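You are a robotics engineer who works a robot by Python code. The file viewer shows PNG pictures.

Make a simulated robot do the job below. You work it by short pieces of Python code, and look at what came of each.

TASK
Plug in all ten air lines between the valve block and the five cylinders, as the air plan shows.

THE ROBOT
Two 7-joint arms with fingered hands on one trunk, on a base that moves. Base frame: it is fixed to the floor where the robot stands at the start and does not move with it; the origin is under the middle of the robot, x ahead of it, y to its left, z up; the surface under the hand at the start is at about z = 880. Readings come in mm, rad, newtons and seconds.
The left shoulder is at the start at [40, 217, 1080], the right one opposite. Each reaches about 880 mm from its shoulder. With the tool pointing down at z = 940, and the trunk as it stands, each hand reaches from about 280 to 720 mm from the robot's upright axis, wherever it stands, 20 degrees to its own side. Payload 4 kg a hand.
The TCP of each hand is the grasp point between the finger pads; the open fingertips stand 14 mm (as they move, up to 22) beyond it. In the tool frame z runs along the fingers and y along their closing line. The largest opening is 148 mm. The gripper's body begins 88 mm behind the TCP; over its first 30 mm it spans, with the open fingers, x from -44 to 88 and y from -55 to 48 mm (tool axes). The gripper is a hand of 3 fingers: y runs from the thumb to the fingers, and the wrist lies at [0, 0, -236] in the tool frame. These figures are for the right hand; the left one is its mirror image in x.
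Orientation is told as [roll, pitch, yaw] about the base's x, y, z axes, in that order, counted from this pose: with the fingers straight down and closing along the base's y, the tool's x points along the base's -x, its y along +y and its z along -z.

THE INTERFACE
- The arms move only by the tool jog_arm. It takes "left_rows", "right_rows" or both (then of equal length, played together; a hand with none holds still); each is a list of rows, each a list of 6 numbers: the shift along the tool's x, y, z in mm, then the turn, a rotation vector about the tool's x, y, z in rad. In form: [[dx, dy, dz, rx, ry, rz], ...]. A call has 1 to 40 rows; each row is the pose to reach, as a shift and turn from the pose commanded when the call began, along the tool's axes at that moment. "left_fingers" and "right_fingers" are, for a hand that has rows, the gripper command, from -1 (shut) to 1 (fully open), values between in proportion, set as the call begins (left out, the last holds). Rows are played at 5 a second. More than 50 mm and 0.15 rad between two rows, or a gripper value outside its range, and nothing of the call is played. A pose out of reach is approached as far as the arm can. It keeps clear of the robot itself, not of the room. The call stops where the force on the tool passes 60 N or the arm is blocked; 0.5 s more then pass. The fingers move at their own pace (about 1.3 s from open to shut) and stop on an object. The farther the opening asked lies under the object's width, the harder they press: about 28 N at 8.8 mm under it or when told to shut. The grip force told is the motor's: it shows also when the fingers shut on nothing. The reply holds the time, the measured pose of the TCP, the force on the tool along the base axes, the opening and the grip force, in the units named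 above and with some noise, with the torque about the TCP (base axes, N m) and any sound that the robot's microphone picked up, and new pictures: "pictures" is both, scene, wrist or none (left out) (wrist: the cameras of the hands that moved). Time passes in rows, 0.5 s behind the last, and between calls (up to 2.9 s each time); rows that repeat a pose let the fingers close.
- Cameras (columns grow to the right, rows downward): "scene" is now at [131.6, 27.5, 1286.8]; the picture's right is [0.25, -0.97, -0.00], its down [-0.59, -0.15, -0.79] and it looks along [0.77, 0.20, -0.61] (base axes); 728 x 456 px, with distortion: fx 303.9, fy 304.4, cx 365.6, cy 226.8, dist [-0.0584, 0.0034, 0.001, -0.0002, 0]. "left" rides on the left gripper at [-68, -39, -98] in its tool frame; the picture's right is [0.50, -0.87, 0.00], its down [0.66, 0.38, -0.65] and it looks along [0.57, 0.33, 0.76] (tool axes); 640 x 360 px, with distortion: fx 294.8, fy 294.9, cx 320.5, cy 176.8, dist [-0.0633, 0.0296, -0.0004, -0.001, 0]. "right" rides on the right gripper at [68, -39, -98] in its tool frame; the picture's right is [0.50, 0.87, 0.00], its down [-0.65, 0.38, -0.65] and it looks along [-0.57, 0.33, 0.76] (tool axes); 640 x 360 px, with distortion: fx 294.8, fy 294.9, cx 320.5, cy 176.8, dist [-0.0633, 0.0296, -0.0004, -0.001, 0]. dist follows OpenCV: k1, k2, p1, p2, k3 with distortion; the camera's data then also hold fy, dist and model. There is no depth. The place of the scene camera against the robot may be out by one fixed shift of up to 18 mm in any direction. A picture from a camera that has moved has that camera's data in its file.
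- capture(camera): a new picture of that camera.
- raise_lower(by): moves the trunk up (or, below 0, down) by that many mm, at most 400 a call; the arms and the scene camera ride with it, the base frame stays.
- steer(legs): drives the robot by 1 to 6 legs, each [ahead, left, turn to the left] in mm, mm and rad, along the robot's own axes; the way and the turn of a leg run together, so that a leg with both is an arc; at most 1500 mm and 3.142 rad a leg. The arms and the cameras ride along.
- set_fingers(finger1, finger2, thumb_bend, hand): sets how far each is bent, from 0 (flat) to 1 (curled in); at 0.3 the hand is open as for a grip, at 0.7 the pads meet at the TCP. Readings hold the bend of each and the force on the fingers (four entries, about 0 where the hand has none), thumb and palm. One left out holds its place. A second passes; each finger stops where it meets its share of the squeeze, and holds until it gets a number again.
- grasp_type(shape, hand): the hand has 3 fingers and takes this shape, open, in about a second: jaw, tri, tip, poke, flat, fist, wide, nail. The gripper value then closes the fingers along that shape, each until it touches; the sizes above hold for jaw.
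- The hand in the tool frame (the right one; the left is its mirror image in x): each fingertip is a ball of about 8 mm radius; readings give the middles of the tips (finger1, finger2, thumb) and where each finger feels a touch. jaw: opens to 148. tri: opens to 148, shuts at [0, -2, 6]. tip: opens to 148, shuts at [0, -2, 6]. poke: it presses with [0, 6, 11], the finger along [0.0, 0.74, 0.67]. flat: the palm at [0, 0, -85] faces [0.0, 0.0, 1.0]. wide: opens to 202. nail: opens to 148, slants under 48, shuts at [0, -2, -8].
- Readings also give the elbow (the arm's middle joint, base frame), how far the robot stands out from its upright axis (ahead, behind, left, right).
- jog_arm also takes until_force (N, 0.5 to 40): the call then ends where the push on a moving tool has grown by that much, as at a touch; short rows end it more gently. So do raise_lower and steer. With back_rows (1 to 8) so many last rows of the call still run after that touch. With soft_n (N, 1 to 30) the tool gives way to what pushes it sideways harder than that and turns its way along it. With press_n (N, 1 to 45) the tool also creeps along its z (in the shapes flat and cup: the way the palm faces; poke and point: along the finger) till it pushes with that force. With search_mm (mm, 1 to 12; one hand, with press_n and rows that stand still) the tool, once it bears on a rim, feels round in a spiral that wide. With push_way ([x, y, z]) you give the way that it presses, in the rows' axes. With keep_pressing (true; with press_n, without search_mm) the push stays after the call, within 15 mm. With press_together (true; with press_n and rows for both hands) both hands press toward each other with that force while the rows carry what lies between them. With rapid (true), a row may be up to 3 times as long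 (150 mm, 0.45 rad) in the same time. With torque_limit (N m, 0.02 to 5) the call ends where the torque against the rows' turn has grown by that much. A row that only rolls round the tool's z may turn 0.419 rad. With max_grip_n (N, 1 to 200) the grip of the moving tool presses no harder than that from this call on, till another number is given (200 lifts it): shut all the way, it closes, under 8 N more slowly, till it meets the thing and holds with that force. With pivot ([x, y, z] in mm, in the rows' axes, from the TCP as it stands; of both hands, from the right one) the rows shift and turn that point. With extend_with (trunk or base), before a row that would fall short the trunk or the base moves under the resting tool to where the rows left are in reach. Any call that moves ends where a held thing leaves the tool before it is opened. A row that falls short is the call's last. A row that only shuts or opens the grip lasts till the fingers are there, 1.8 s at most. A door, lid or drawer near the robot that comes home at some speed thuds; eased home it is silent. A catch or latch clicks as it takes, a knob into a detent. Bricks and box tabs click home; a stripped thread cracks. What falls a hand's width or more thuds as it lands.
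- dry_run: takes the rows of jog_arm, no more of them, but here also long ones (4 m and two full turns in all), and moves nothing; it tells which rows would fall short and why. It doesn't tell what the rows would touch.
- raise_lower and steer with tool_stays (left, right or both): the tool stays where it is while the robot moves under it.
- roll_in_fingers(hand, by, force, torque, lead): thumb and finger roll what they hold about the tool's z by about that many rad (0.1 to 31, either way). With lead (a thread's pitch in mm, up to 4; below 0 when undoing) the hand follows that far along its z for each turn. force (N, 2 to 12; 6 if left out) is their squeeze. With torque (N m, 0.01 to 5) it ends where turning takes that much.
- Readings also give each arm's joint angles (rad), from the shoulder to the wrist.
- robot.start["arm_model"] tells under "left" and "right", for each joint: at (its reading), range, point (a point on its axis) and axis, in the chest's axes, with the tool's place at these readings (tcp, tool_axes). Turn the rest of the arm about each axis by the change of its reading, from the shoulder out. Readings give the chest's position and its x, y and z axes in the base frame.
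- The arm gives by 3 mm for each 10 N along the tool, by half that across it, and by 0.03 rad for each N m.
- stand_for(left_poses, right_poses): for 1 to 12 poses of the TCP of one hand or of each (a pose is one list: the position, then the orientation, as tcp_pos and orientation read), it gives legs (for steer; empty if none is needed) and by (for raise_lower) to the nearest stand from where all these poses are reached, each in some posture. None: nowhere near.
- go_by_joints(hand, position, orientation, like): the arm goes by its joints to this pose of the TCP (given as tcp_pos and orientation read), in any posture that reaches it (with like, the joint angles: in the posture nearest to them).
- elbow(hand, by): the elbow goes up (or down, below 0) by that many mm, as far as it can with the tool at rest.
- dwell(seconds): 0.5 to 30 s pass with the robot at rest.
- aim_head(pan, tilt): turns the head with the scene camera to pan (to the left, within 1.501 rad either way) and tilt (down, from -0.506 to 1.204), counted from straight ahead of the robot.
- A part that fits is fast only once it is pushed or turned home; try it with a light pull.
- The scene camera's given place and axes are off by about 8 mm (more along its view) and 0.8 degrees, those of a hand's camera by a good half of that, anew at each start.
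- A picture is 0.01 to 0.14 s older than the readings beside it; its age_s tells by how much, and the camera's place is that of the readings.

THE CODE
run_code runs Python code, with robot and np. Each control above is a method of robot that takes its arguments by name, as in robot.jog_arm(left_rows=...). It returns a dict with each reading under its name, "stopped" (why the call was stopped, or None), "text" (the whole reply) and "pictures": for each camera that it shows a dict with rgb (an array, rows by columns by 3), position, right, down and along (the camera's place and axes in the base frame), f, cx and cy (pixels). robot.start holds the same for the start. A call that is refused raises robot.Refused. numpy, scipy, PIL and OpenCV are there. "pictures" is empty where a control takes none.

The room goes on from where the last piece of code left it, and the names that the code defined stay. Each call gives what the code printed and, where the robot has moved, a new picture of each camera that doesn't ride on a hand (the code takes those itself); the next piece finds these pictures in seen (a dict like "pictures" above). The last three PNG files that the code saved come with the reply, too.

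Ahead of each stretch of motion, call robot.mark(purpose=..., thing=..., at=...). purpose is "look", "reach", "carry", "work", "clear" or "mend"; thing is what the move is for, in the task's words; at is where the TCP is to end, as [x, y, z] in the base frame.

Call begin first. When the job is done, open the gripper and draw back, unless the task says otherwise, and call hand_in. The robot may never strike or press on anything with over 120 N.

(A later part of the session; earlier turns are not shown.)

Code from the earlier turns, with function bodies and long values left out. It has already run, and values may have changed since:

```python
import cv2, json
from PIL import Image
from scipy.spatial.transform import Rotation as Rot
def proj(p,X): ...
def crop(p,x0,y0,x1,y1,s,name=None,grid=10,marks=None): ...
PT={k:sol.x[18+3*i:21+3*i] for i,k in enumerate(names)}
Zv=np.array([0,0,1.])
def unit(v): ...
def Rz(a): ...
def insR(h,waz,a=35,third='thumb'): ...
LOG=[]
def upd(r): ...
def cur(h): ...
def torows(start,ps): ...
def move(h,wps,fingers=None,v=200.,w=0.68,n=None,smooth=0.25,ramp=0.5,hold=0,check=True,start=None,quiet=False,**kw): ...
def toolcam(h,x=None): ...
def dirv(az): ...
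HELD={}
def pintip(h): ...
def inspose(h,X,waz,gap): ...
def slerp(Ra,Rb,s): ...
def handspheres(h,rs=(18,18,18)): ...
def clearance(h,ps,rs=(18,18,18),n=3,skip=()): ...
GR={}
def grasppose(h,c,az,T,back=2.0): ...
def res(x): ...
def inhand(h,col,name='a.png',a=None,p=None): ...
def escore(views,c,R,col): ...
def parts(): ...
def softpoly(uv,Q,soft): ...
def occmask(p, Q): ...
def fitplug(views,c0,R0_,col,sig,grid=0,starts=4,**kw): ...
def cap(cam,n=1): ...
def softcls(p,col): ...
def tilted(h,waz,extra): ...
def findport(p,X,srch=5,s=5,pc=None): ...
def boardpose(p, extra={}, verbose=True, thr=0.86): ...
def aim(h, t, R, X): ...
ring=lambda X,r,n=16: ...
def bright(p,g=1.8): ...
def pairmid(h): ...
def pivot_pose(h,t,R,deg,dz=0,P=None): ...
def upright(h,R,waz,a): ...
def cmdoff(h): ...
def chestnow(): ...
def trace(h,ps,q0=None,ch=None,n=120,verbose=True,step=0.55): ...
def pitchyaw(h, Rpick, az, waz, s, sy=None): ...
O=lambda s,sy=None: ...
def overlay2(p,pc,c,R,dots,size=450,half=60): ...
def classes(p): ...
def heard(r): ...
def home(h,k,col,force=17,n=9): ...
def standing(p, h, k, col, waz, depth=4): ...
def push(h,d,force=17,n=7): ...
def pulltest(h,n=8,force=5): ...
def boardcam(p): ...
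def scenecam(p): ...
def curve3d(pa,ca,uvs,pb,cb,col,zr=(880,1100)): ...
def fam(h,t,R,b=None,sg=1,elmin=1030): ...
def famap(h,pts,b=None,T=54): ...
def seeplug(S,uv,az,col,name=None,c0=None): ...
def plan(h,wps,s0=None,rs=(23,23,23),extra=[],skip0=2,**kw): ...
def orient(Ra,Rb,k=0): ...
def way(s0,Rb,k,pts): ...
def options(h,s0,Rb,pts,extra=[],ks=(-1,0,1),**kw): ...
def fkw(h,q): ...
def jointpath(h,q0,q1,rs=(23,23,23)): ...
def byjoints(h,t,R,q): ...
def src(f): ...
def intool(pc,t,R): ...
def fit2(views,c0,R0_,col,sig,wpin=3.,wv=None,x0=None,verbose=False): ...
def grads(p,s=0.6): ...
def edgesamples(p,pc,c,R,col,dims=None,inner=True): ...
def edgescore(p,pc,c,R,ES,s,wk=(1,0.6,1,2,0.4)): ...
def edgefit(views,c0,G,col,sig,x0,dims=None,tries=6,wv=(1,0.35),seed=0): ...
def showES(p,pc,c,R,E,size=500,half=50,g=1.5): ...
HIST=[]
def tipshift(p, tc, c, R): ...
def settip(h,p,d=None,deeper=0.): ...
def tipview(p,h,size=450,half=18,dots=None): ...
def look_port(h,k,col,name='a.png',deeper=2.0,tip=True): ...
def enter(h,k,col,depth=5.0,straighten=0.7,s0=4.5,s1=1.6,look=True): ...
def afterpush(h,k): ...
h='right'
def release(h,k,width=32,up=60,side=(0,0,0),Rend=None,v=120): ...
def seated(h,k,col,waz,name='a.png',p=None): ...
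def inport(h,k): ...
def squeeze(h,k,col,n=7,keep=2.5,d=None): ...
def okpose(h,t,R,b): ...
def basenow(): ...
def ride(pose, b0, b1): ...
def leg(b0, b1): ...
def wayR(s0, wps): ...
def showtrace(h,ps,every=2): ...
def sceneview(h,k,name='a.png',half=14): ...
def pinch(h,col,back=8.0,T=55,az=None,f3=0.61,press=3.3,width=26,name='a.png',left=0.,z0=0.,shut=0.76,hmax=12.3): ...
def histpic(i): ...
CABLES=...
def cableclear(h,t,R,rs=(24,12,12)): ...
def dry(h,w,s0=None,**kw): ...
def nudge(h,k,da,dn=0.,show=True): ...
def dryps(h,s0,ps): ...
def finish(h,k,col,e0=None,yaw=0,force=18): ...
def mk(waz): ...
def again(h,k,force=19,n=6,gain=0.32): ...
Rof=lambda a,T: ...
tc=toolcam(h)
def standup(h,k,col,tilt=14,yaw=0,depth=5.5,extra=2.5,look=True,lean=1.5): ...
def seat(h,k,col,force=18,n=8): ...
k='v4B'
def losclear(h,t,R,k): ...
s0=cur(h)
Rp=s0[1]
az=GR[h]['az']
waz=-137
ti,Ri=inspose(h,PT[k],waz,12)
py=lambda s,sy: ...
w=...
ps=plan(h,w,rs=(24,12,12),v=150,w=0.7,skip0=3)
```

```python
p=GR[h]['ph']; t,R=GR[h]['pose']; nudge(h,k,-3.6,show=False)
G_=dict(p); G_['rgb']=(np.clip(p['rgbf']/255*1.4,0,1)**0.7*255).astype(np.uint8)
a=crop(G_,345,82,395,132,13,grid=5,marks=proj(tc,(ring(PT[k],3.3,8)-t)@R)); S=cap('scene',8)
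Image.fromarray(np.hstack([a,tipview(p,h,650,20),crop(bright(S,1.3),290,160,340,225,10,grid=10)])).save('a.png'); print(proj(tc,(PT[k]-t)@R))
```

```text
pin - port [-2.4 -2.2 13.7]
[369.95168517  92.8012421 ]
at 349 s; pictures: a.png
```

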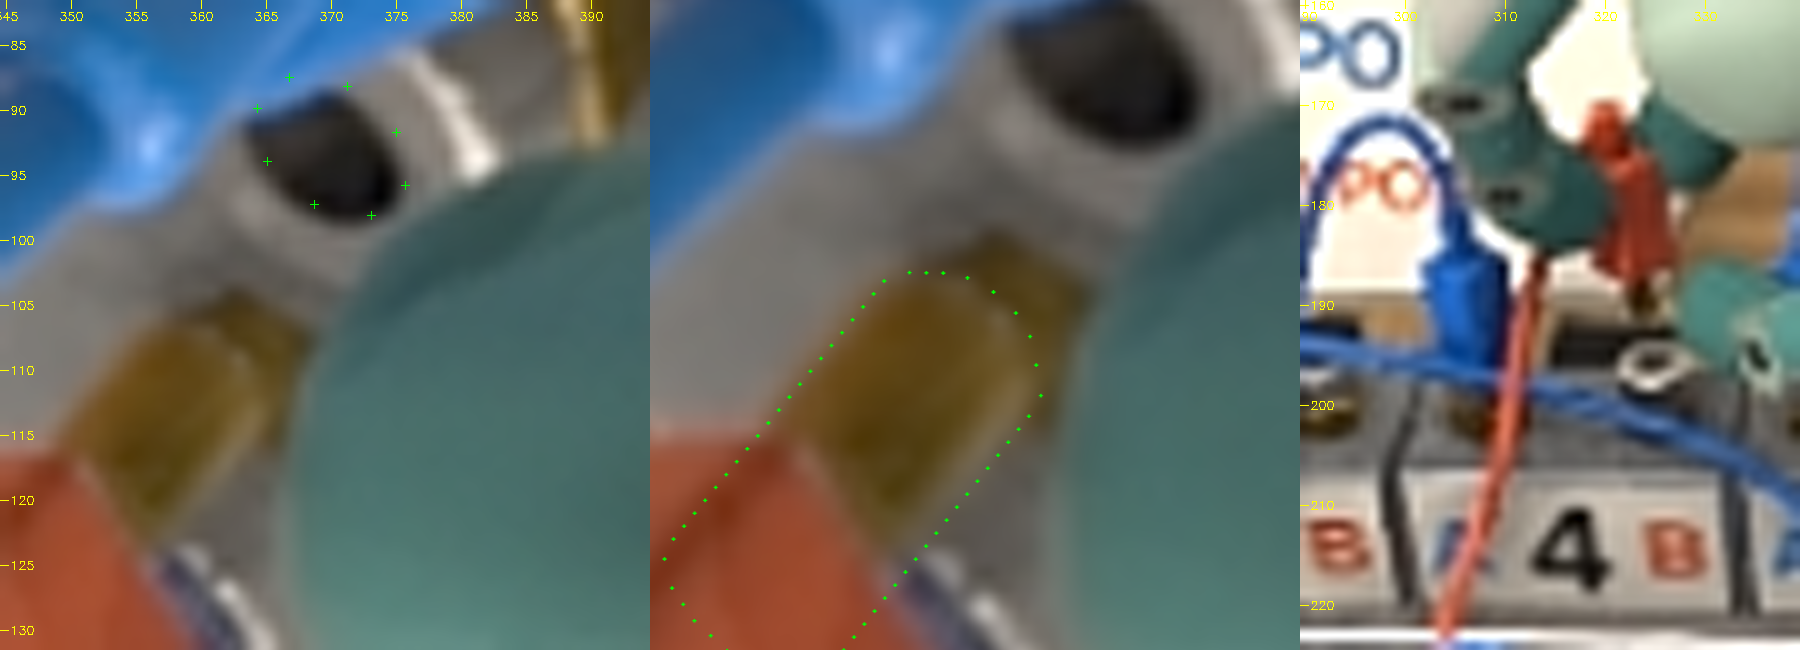

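```python
def setport(h,k,uv):
    t,R=boardpose(GR[h]['ph'],extra={k:np.array(uv,float)}); GR[h].update(pose=(t,R),e=t+R@pintip(h)-PT[k]); print('pin - port',GR[h]['e'].round(1))
setport(h,k,(369.1,93.4)); nudge(h,k,-0.2,show=False)
t,R=GR[h]['pose']; Rn=Rot.from_rotvec(Rot.align_vectors([-Zv],[R@HELD[h][1][:,0]])[0].as_rotvec()*0.4).as_matrix()@R
v=Rn@unit(pintip(h)-toolcam(h)['position'])
for e in (-4.5*v,np.array([0,0,-5.])): print(clearance(h,[(PT[k]+e-Rn@pintip(h),Rn)],(24,13,11),3,skip=('port v4B',)))
robot.mark(purpose='work',thing='orange air line, plug into valve 4 port B',at=[735,69,974])
_=enter(h,k,'orange',straighten=0.4,s0=3.8); inport(h,k)
```

```text
ports {'c2r': [0.0, -0.0], 'v4B': [0.1, -0.0]} shift [-0.9 -0.8 -1.2] [-0.0006  0.0001  0.0002]
pin - port [-2.6 -2.5 13.4]
pin - port [-2.6 -2.5 13.5]
[(1.0, 'plug v5A', 'f1', 0), (13.7, 'plug v4A', 'f2', 0), (18.5, 'valves', 'f1', 0)]
[(3.5, 'plug v5A', 'f1', 0), (9.6, 'plug v4A', 'f2', 0), (10.9, 'valves', 'f1', 0)]
rows 11 stopped: stopped in row 11 (right hand) F [0.0, -1.0, 1.4] [0.0, 7.7, 0.0, 0.1, 9.1, 0.1] []
pinch in plug frame [-5.7 -0.  -1.3] turn [-0.18 -0.02 -0.08] third [13.2 -0.4 20.8] pair gap 23.7 pin [11.8 11.7 27.1]  196.5
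ports {'c2r': [0.2, -0.0]} shift [-1.3 -0.3 -0.4] [-0.0007 -0.0001  0.0014]
pin - port [-1.3  2.3 -2.3] axis [-0.063  0.042 -0.997] tilt 41.0 port seen False
in the port: [-1.7  0.4 -0.9] moved along the view -2.4
at 351 s; pictures: scene, a.png
```

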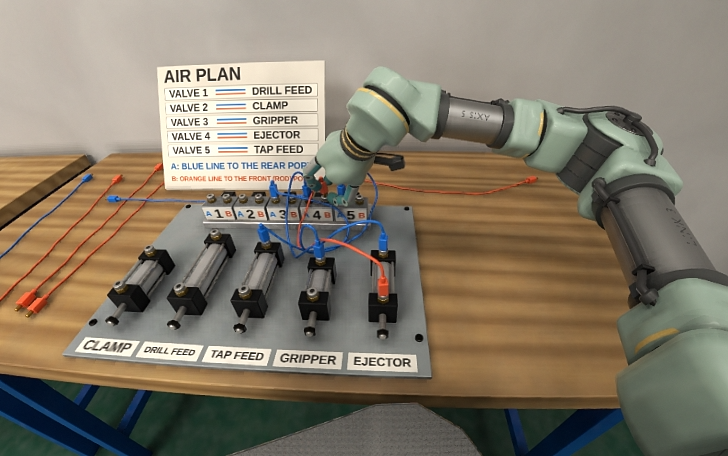

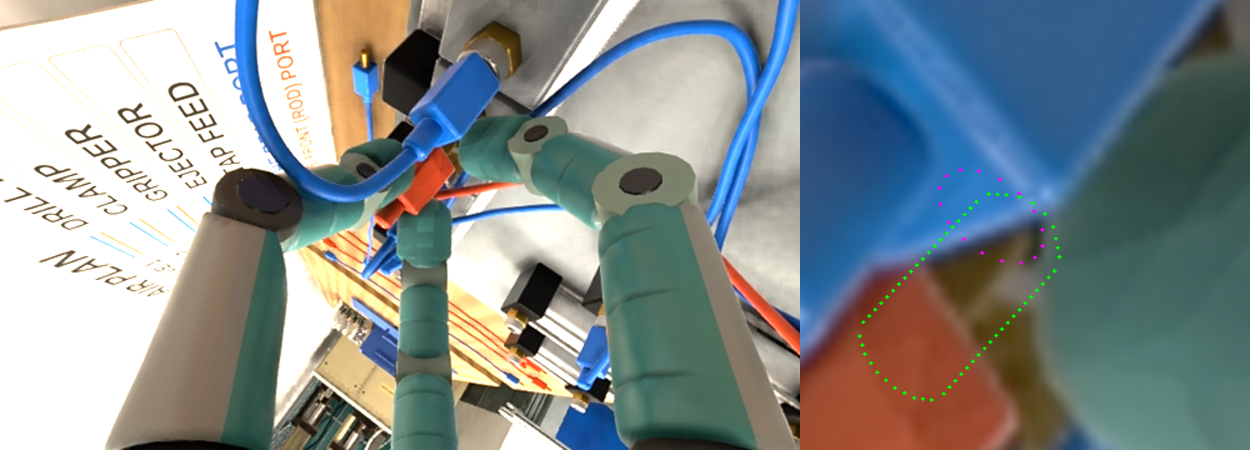

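```python
hh,kk,cc,pp,H0=HIST[-2]; HELD[h]=H0; settip(h,dict(pp),deeper=1.0); t,R=GR[h]['pose']; nudge(h,k,-3.8,show=False); print(cmdoff(h).round(1))
sceneview(h,k,'b.png',half=12); Image.fromarray(tipview(GR[h]['ph'],h,640,20,(ring(PT[k],3.3,16)-t)@R)).save('a.png')
```

```text
pin - port [ 0.3 -0.1 -1.1]
[ 1.1  1.3 -1.3]
at 351 s; pictures: scene, b.png, a.png
```

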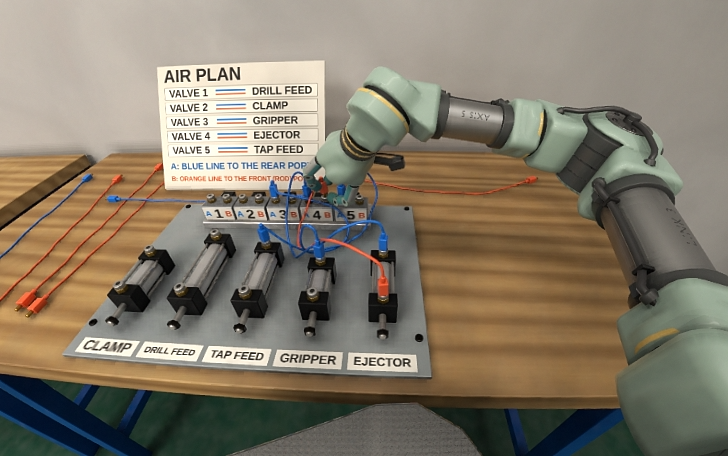

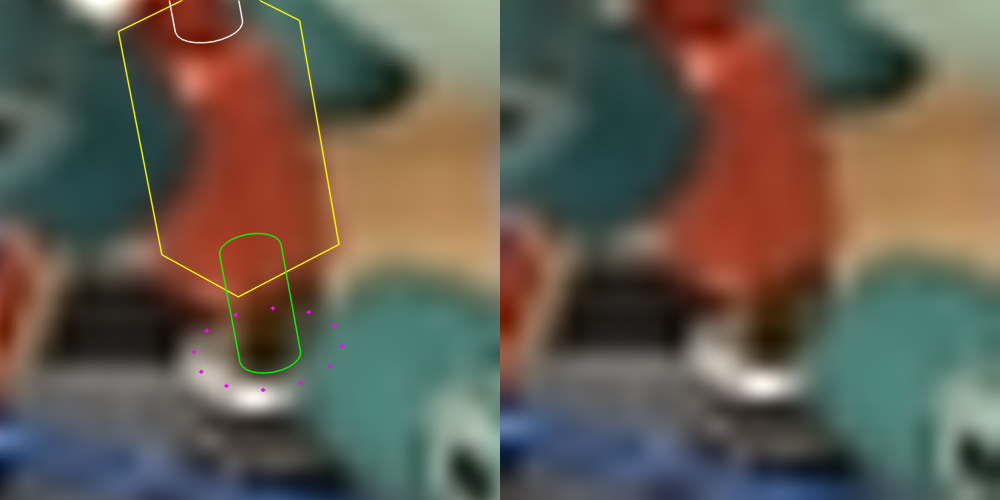

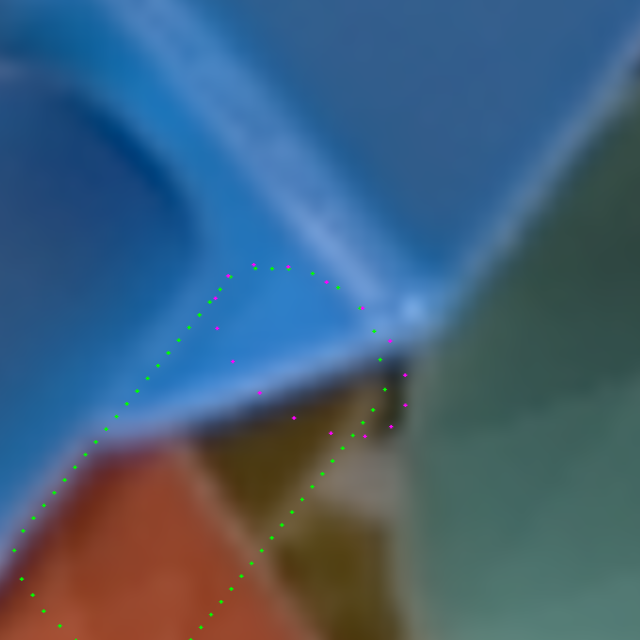

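```python
def pressin(h,k,dz=4.5,d=(0,0)):
    t,R=GR[h]['pose']; H0=HELD[h]; n=int(np.ceil(dz/1.7))
    r=upd(robot.jog_arm(**{h+'_rows':torows((t,R),[(t+np.r_[d,-dz]*(i+1)/n,R) for i in range(n)])},until_force=6))
    p=cap(h,5); t,R=boardpose(p,verbose=False); GR[h].update(pose=(t,R),e=t+R@pintip(h)-PT[k],ph=p)
    print('stopped:',r['stopped'],'F',r[h+'_ft_force'],r[h+'_finger forces'],'pin - port',GR[h]['e'].round(1))
    Image.fromarray(tipview(p,h,500,24,(ring(PT[k],3.3,16)-t)@R)).save('a.png'); sceneview(h,k,'b.png',half=12)
pressin(h,k,4.2)
```

```text
stopped: None F [0.0, -1.1, 4.8] [0.0, 8.0, 0.0, 0.0, 9.5, 0.1] pin - port [ 0.5  1.8 -0.4]
at 352 s; pictures: scene, a.png, b.png
```

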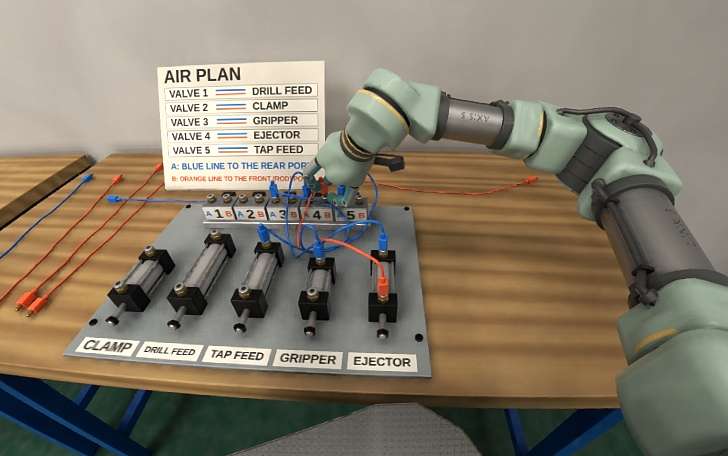

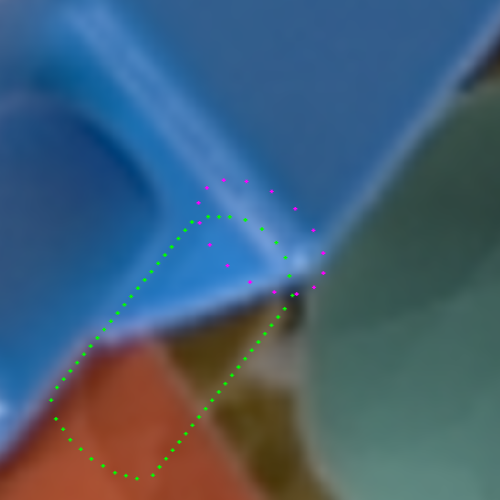

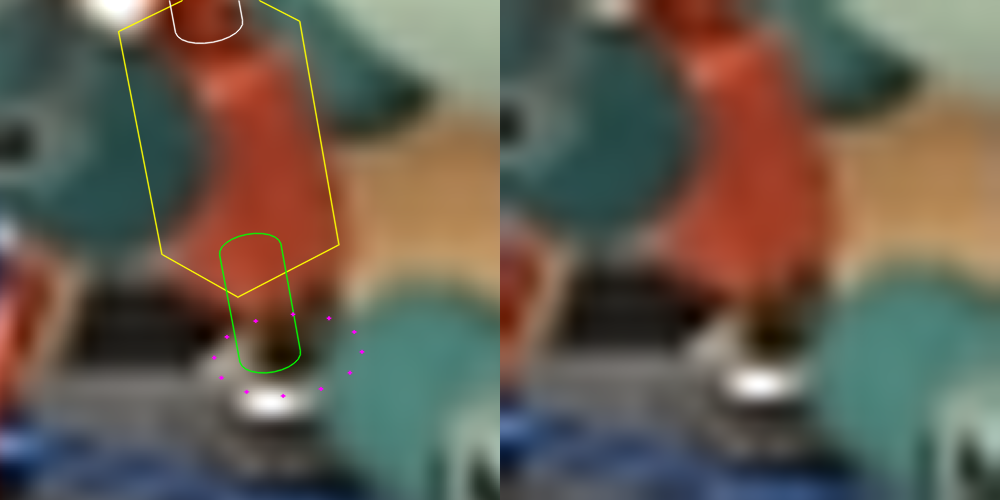

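```python
def enter(h,k,col,depth=5.0,straighten=0.7,s0=4.5,s1=2.2,look=True,cmd=(0,0,0)):
    t,R=GR[h]['pose']; X=PT[k]; ax=R@HELD[h][1][:,0]
    Rn=Rot.from_rotvec(Rot.align_vectors([-Zv],[ax])[0].as_rotvec()*straighten).as_matrix()@R
    v=Rn@unit(pintip(h)-toolcam(h)['position']); e=t+R@pintip(h)-X; A=-s0*v; E=[]
    if e[2]<1.5: E+=[np.r_[e[:2],2.0]]
    n=max(int(np.ceil(np.linalg.norm(A-e)/3.0)),1)
    E+=[A] if E else [e+(A-e)*(i+1)/n for i in range(n)]
    m=len(E); E+=[s*v for s in np.linspace(-s0,s1,int(np.ceil((s0+s1)/1.5))+1)[1:]]
    B=E[-1]; n=int(np.ceil((depth+B[2])/1.4)); E+=[B+(np.r_[B[:2]*0.25,-depth]-B)*[((i+1)/n)**2,((i+1)/n)**2,(i+1)/n] for i in range(n)]
    ps=[]
    for i,x in enumerate(E):
        Ri_=slerp(R,Rn,min((i+1)/m,1)); ps.append((X+x-Ri_@pintip(h),Ri_))
    kw={'until_force':3} if not np.any(cmd) else {}
    r=upd(robot.jog_arm(**{h+'_rows':torows((t+np.array(cmd),R),ps)},**kw))
    print('rows',len(ps),'stopped:',(r['stopped'] or '')[:30],'F',r[h+'_ft_force'],r[h+'_finger forces'],heard(r))
    if look: return look_port(h,k,col,tip=False)
def lookold(h,k):
    # the hand's pose anew, the plug's pose in the hand kept
    p=cap(h,5); t,R=boardpose(p); GR[h].update(pose=(t,R),e=t+R@pintip(h)-PT[k],ph=p); print('pin - port',GR[h]['e'].round(1))
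    Image.fromarray(np.hstack([cv2.resize(bright(p,1.2)['rgb'],(800,450),interpolation=cv2.INTER_CUBIC),tipview(p,h,450,24,(ring(PT[k],3.3,16)-t)@R)])).save('a.png'); sceneview(h,k,'b.png',half=12)
t,R=boardpose(histpic(-1)); settip(h,None,np.zeros(2),-1.5); GR[h]['pose']=(t,R); print((t+R@pintip(h)-PT[k]).round(1),cmdoff(h).round(1))
robot.mark(purpose='work',thing='orange air line, plug into valve 4 port B',at=[735,70,974])
enter(h,k,'orange',straighten=0.0,s0=3.0,s1=1.8,look=False,cmd=(0,0.2,-5.0),depth=5.5); lookold(h,k)
```

```text
ports {'c2r': [0.2, -0.0]} shift [-1.3 -0.3 -0.4] [-0.0007 -0.0001  0.0014]
[-0.  -1.3 -0.2] [ 1.5  1.  -4.7]
rows 10 stopped:  F [-1.0, -1.6, 6.6] [0.0, 7.7, 0.0, 0.0, 9.6, 0.0] []
ports {'c2r': [0.2, -0.1]} shift [-0.7 -0.4 -0.8] [-0.0013 -0.0003  0.001 ]
pin - port [-0.3  0.4 -1.3]
at 355 s; pictures: scene, a.png, b.png
```

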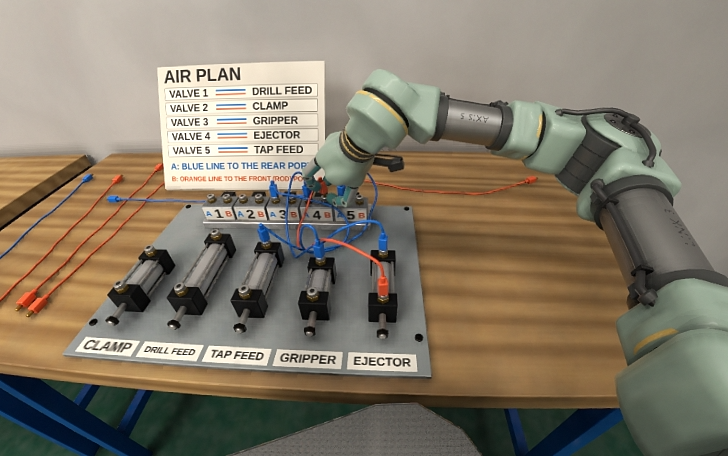

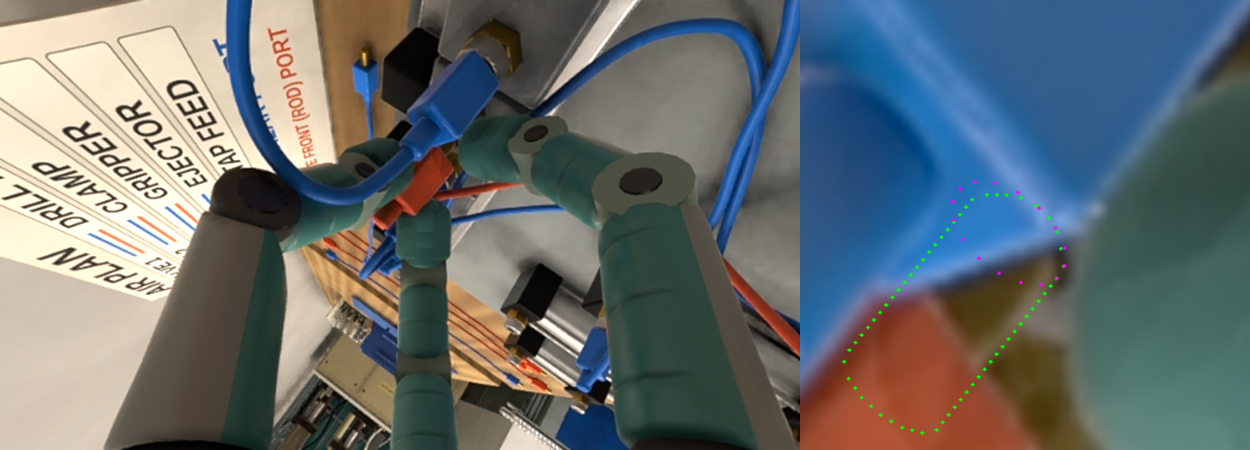

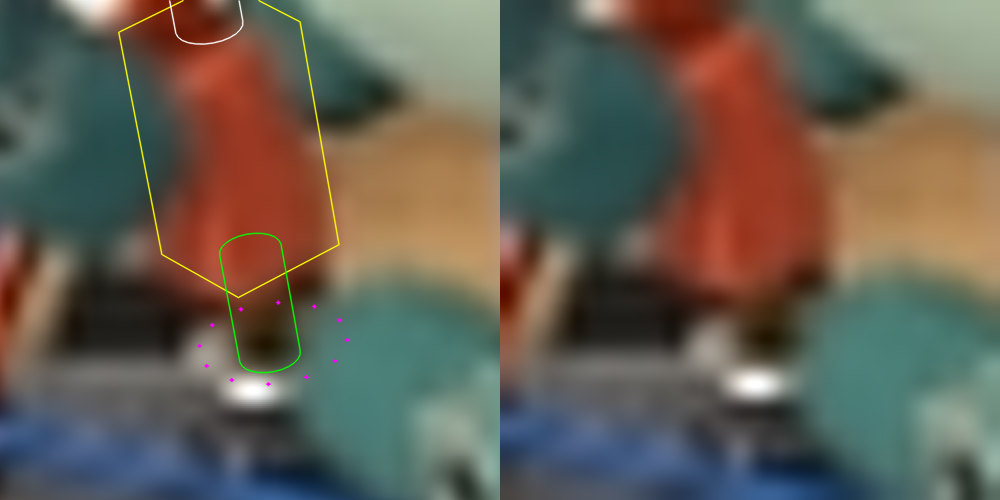

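```python
for L in LOG[-5:]: print(L['clock'],L['right_ft_force'],L['right_wrist_torque'],L.get('right_touch'),L['right_finger forces'],L['right_fingertips'])
t,R=GR[h]['pose']; print('tcp - port',(t-PT[k]).round(1)); nm,P,rad=handspheres(h,(24,13,11)); X=t+P@R.T
for n_,x,rr in zip(nm,X,rad):
    if n_ in('f1','f2','th'): print(n_,(x-PT[k]).round(),rr,'to 5A',round(np.linalg.norm((x-PT['v5A'])[:2]),1),'to 4A',round(np.linalg.norm((x-PT['v4A'])[:2]),1))
pcS=scenecam(cap('scene',4)); a=proj(pcS,PT[k])-proj(pcS,PT[k]+[0,0,30]); print('upright slope in the head picture',a[0]/a[1])
```

```text
343.4 [0.7, 0.0, -0.7] [-0.02, -0.03, 0.0] [None, [-9.0, 5.7, 5.7], [-2.0, -6.0, 6.1]] [0.0, 8.5, 0.0, 0.0, 8.6, 0.0] [[21.0, 12.3, 5.6], [-10.1, 10.4, 7.1], [0.4, -10.8, 6.1]]
348.6 [0.4, 0.6, 0.0] [-0.01, 0.02, 0.02] [None, [-8.7, 6.7, 5.9], [-1.9, -5.4, 5.8]] [0.0, 8.5, 0.0, 0.0, 8.5, 0.1] [[21.0, 12.3, 5.6], [-10.1, 10.4, 7.1], [0.4, -10.8, 6.1]]
351.4 [0.0, -1.0, 1.4] [-0.02, -0.01, -0.01] [None, [-8.9, 5.4, 6.4], [-2.0, -5.8, 6.0]] [0.0, 7.7, 0.0, 0.1, 9.1, 0.1] [[21.0, 12.3, 5.6], [-10.8, 10.1, 6.4], [0.4, -10.8, 6.1]]
352.4 [0.0, -1.1, 4.8] [0.0, -0.01, 0.02] [None, [-9.8, 5.4, 6.2], [-3.2, -5.8, 6.2]] [0.0, 8.0, 0.0, 0.0, 9.5, 0.1] [[21.0, 12.3, 5.6], [-11.1, 9.9, 4.7], [0.4, -10.8, 6.1]]
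354.9 [-1.0, -1.6, 6.6] [-0.01, -0.05, -0.02] [None, [-9.5, 4.2, 5.0], [-2.2, -6.2, 5.7]] [0.0, 7.7, 0.0, 0.0, 9.6, 0.0] [[21.0, 12.3, 5.6], [-11.1, 9.9, 4.7], [-0.1, -11.2, 6.1]]
tcp - port [-3.9 -4.5 28.7]
f1 [-15. -13.   8.] 9.0 to 5A 23.5 to 4A 50.5
f1 [-21. -19.  11.] 9.0 to 5A 23.6 to 4A 57.5
f1 [-27. -24.  13.] 9.0 to 5A 26.2 to 4A 64.8
f1 [-33. -29.  16.] 10.0 to 5A 30.7 to 4A 72.2
f1 [-41. -35.  19.] 10.0 to 5A 37.6 to 4A 81.2
f1 [-48. -41.  22.] 10.0 to 5A 45.5 to 4A 90.3
f1 [-55. -47.  26.] 12.0 to 5A 53.9 to 4A 99.5
f1 [-61. -51.  40.] 12.0 to 5A 60.6 to 4A 106.5
f1 [-67. -56.  54.] 12.0 to 5A 67.4 to 4A 113.6
f2 [-4. 10. 28.] 9.0 to 5A 43.7 to 4A 25.1
f2 [-9. 11. 35.] 9.0 to 5A 45.0 to 4A 26.0
f2 [-14.  12.  42.] 9.0 to 5A 46.9 to 4A 27.8
f2 [-19.  13.  49.] 10.0 to 5A 49.1 to 4A 30.4
f2 [-25.  15.  58.] 10.0 to 5A 53.5 to 4A 33.8
f2 [-31.  17.  66.] 10.0 to 5A 58.3 to 4A 38.1
f2 [-38.  19.  75.] 12.0 to 5A 63.5 to 4A 43.0
f2 [-45.  11.  86.] 12.0 to 5A 61.7 to 4A 53.0
f2 [-52.   3.  97.] 12.0 to 5A 61.7 to 4A 63.3
th [ 8. -7. 28.] 9.0 to 5A 29.4 to 4A 40.9
th [  8. -12.  35.] 9.0 to 5A 25.0 to 4A 45.7
th [  8. -16.  42.] 9.0 to 5A 20.7 to 4A 50.6
th [  8. -21.  48.] 10.0 to 5A 16.8 to 4A 55.4
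th [  9. -28.  57.] 10.0 to 5A 13.7 to 4A 62.1
th [ 11. -35.  66.] 10.0 to 5A 13.5 to 4A 68.8
th [ 12. -41.  75.] 12.0 to 5A 16.4 to 4A 75.6
th [  3. -47.  86.] 12.0 to 5A 14.2 to 4A 80.8
th [ -7. -53.  97.] 12.0 to 5A 19.2 to 4A 87.1
upright slope in the head picture 0.12160551759055604
at 355 s; pictures: none, as the robot has not moved
```

```python
t,R=cur(h); d=np.array([-1.2,-2.0,0.6])
r=upd(robot.jog_arm(**{h+'_rows':torows((t,R),[(t+d*s,R) for s in (0.4,0.8,1,1)])})); print(r[h+'_ft_force'],r[h+'_finger forces'],r[h+'_fingertips']); lookold(h,k)
```

```text
[0.2, -1.3, 5.0] [0.1, 8.1, 0.0, 0.0, 9.3, 0.0] [[21.0, 12.3, 5.6], [-11.1, 9.9, 4.7], [-0.1, -11.2, 6.1]]
ports {'c2r': [0.1, 0.1]} shift [-0.5 -0.   0.1] [0.0002 0.0002 0.0007]
pin - port [-0.6 -1.2 -1.6]
at 356 s; pictures: scene, a.png, b.png
```

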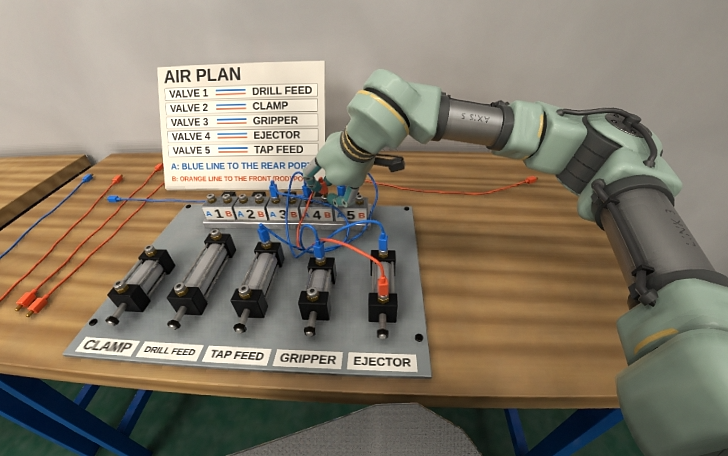

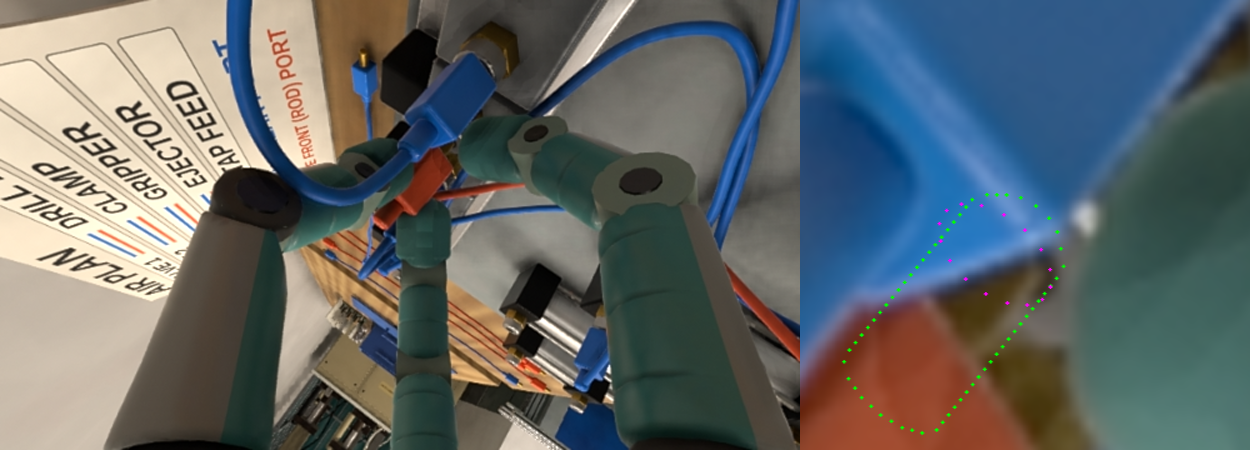

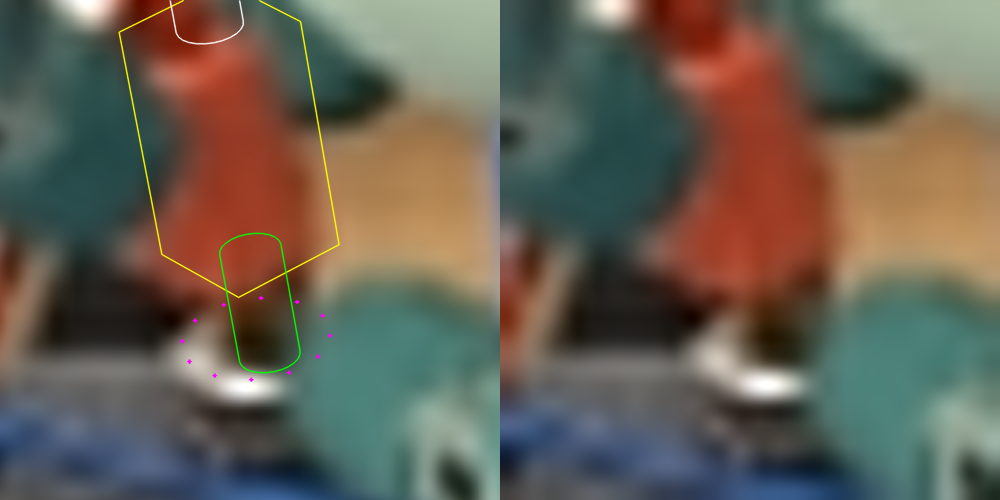

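```python
def gam(p,g=1.5,e=0.65): q=dict(p); q['rgb']=(np.clip(p['rgbf']/255*g,0,1)**e*255).astype(np.uint8); return q
p=cap(h,12); t,R=GR[h]['pose']
Image.fromarray(np.hstack([crop(gam(q),342,98,372,128,20,grid=5) for q in (histpic(-2),histpic(-1),p)])).save('a.png')
S=cap('scene',16); crop(gam(S,1.2,0.75),312,180,336,204,30,'b.png',grid=4)
```

```text
at 356 s; pictures: a.png, b.png
```

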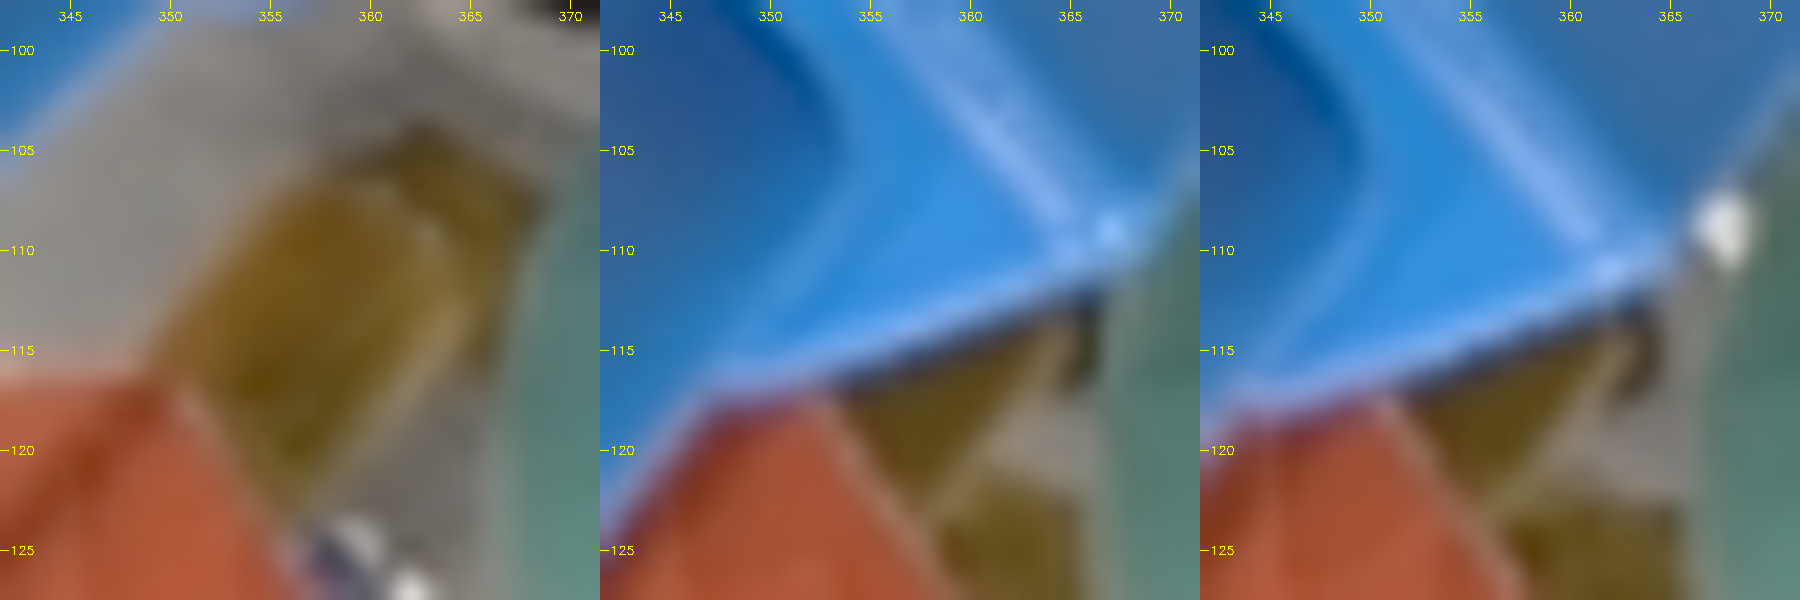

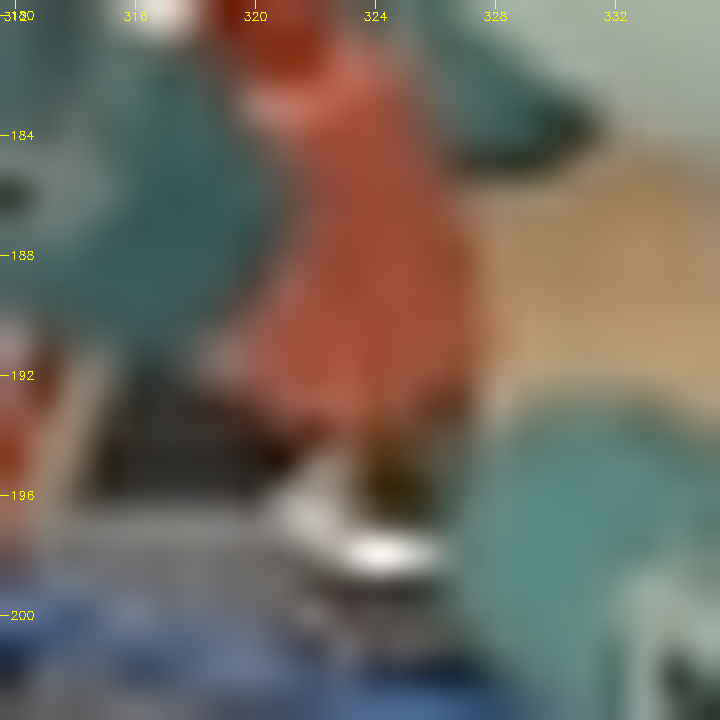

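```python
t,R=GR[h]['pose']; off=cmdoff(h); print(off.round(1)); Rn=Rz(np.radians(-11))@R; tipw=PT[k]+[-0.8,-1.8,4.0]
robot.mark(purpose='mend',thing='orange air line, plug off the rim of valve 4 port B',at=(tipw-Rn@pintip(h)).round().tolist())
tip0=t+R@pintip(h); ps=[(t+[0,0,0.5],R),(t+[0,0,3],R)]+[(tip0+[0,0,3]+(tipw-tip0-[0,0,3])*s-slerp(R,Rn,s)@pintip(h),slerp(R,Rn,s)) for s in (0.3,0.7,1)]
r=upd(robot.jog_arm(right_rows=torows((t+[0,0,-4.2],R),ps))); print(r[h+'_ft_force'],r[h+'_finger forces']); _=look_port(h,k,'orange',deeper=0.)
Image.fromarray(crop(gam(GR[h]['ph']),340,90,380,130,18,grid=5)).save('b.png')
```

```text
[ 0.  -0.7 -4.3]
[-0.2, -0.1, -0.4] [0.1, 8.2, 0.1, 0.0, 8.2, 0.0]
pinch in plug frame [-7.7 -0.4  0.4] turn [-0.01 -0.01 -0.03] third [11.6  2.4 22.4] pair gap 23.0 pin [11.9 10.6 29.4]  235.6
ports {'c1r': [0.1, 0.0], 'c2r': [-0.0, 0.1]} shift [-0.7 -0.   0.1] [0.0001 0.0002 0.0013]
tip (5.5, 0.3, [5.4, 6.6]) pin - port [-0.5 -0.   0.6] axis [-0.016  0.02  -1.   ] tilt 41.0 port seen False
at 358 s; pictures: scene, a.png, b.png
```

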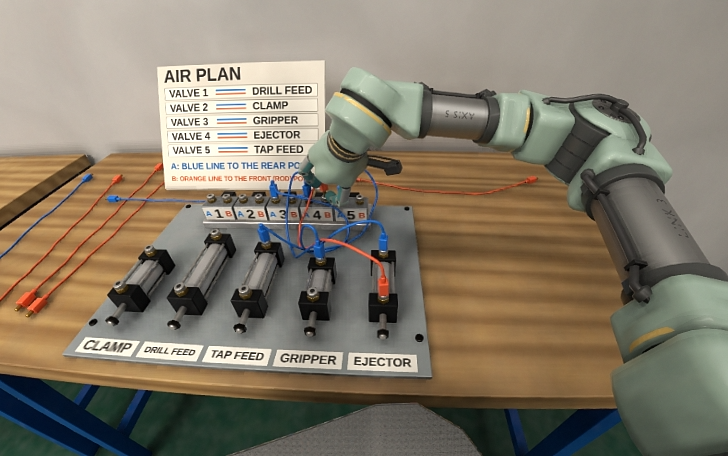

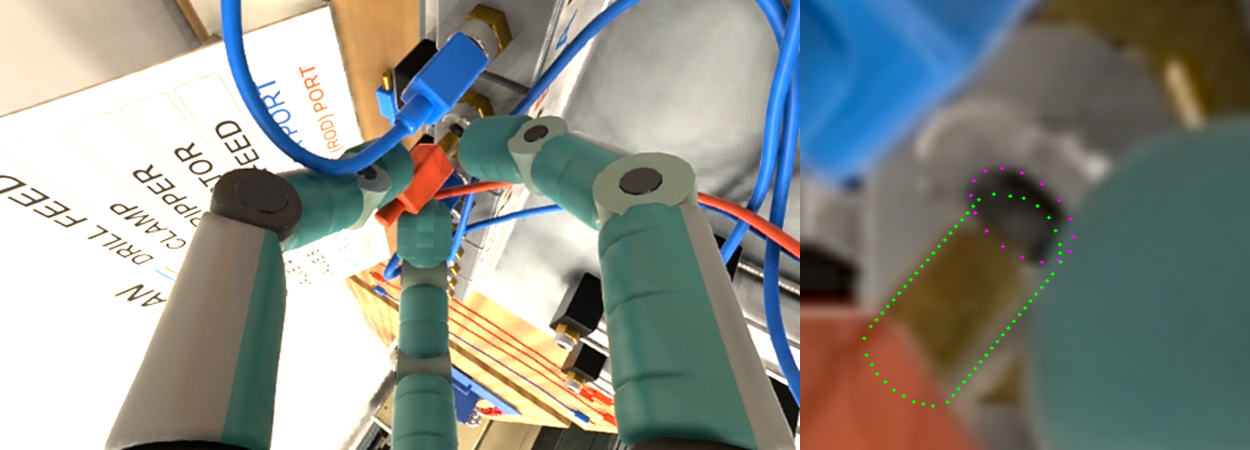

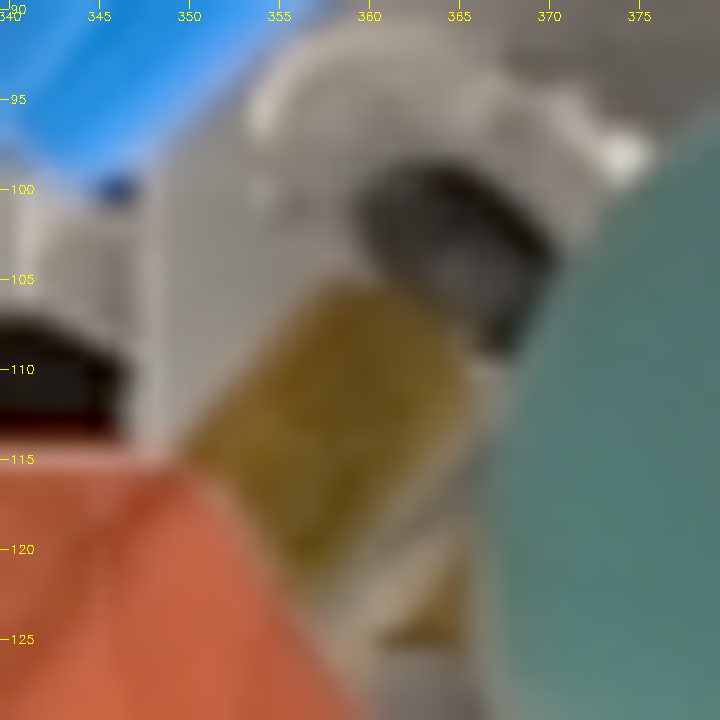

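```python
nudge(h,k,-5.2,-0.2,show=False); setport(h,k,(365.0,103.9)); nudge(h,k,0)
```

```text
pin - port [0.2 1.2 2.5]
ports {'c1r': [0.1, 0.0], 'c2r': [-0.1, 0.1], 'v4B': [0.1, -0.0]} shift [-0.9 -0.  -0. ] [0.0005 0.0004 0.0006]
pin - port [0.  1.2 2.4]
pin - port [0.  1.2 2.4]
at 358 s; pictures: a.png
```

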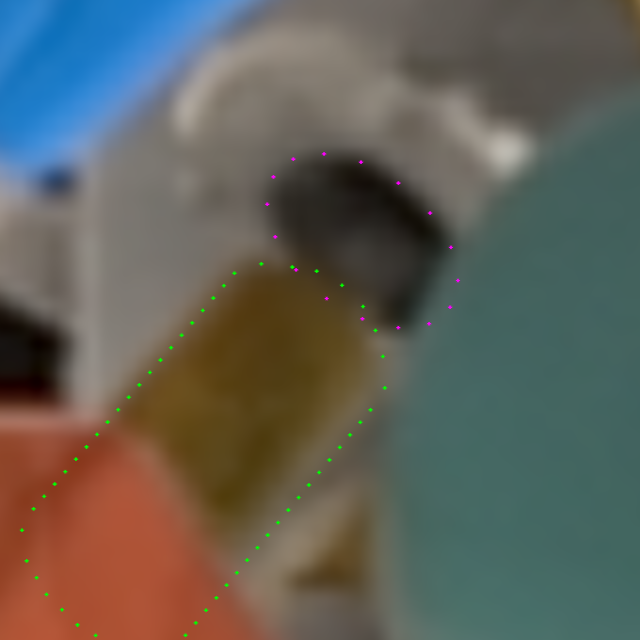

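```python
settip(h,None,np.zeros(2),-1.8)
robot.mark(purpose='work',thing='orange air line, plug into valve 4 port B',at=[734,70,975])
enter(h,k,'orange',straighten=0.0,s0=3.2,s1=1.2,look=False); lookold(h,k); Image.fromarray(crop(gam(GR[h]['ph']),340,90,380,130,18,grid=5)).save('b.png')
```

```text
rows 8 stopped: stopped in row 8 (right hand): F [0.3, -1.2, 1.6] [0.0, 7.3, 0.0, 0.1, 8.6, 0.0] []
ports {'c2r': [0.2, -0.0]} shift [-1.  -0.3 -0.5] [-0.0009 -0.0002  0.0012]
pin - port [ 0.5  0.9 -1.9]
at 360 s; pictures: scene, a.png, b.png
```

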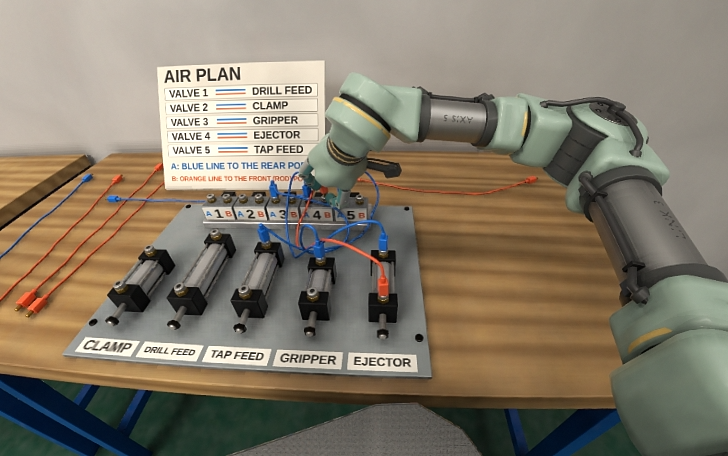

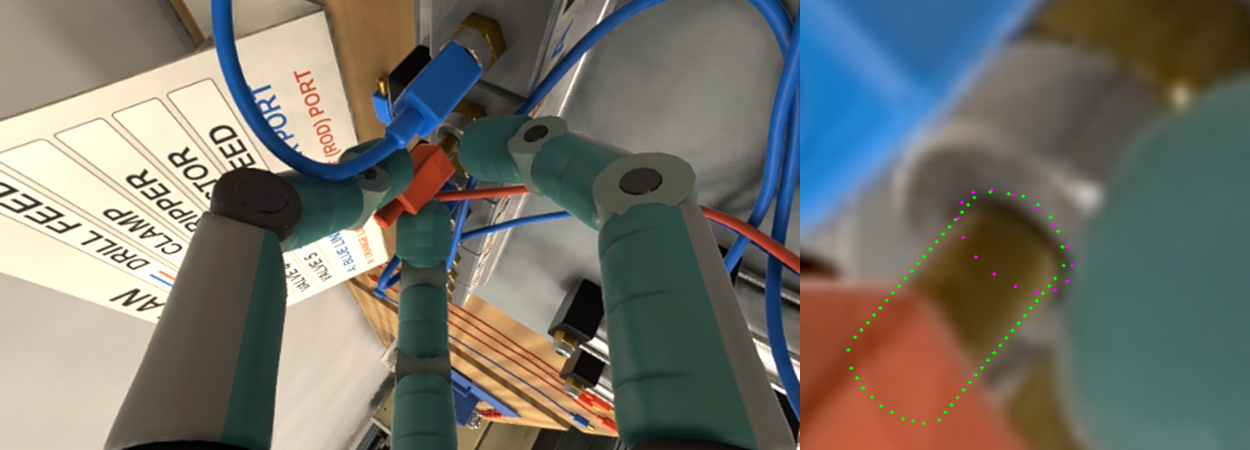

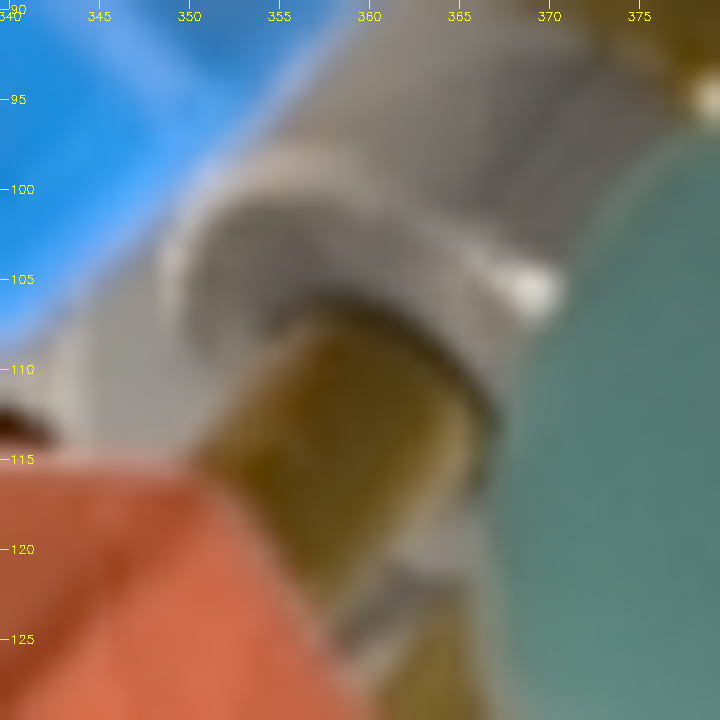

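```python
pressin(h,k,4.5,(0.2,-1.1)); Image.fromarray(crop(gam(GR[h]['ph']),340,90,380,130,18,grid=5)).save('a.png')
```

```text
stopped: None F [-0.3, 0.5, 5.6] [0.0, 8.1, 0.1, 0.0, 8.7, 0.0] pin - port [ 0.7  0.1 -3.2]
at 361 s; pictures: scene, b.png, a.png
```

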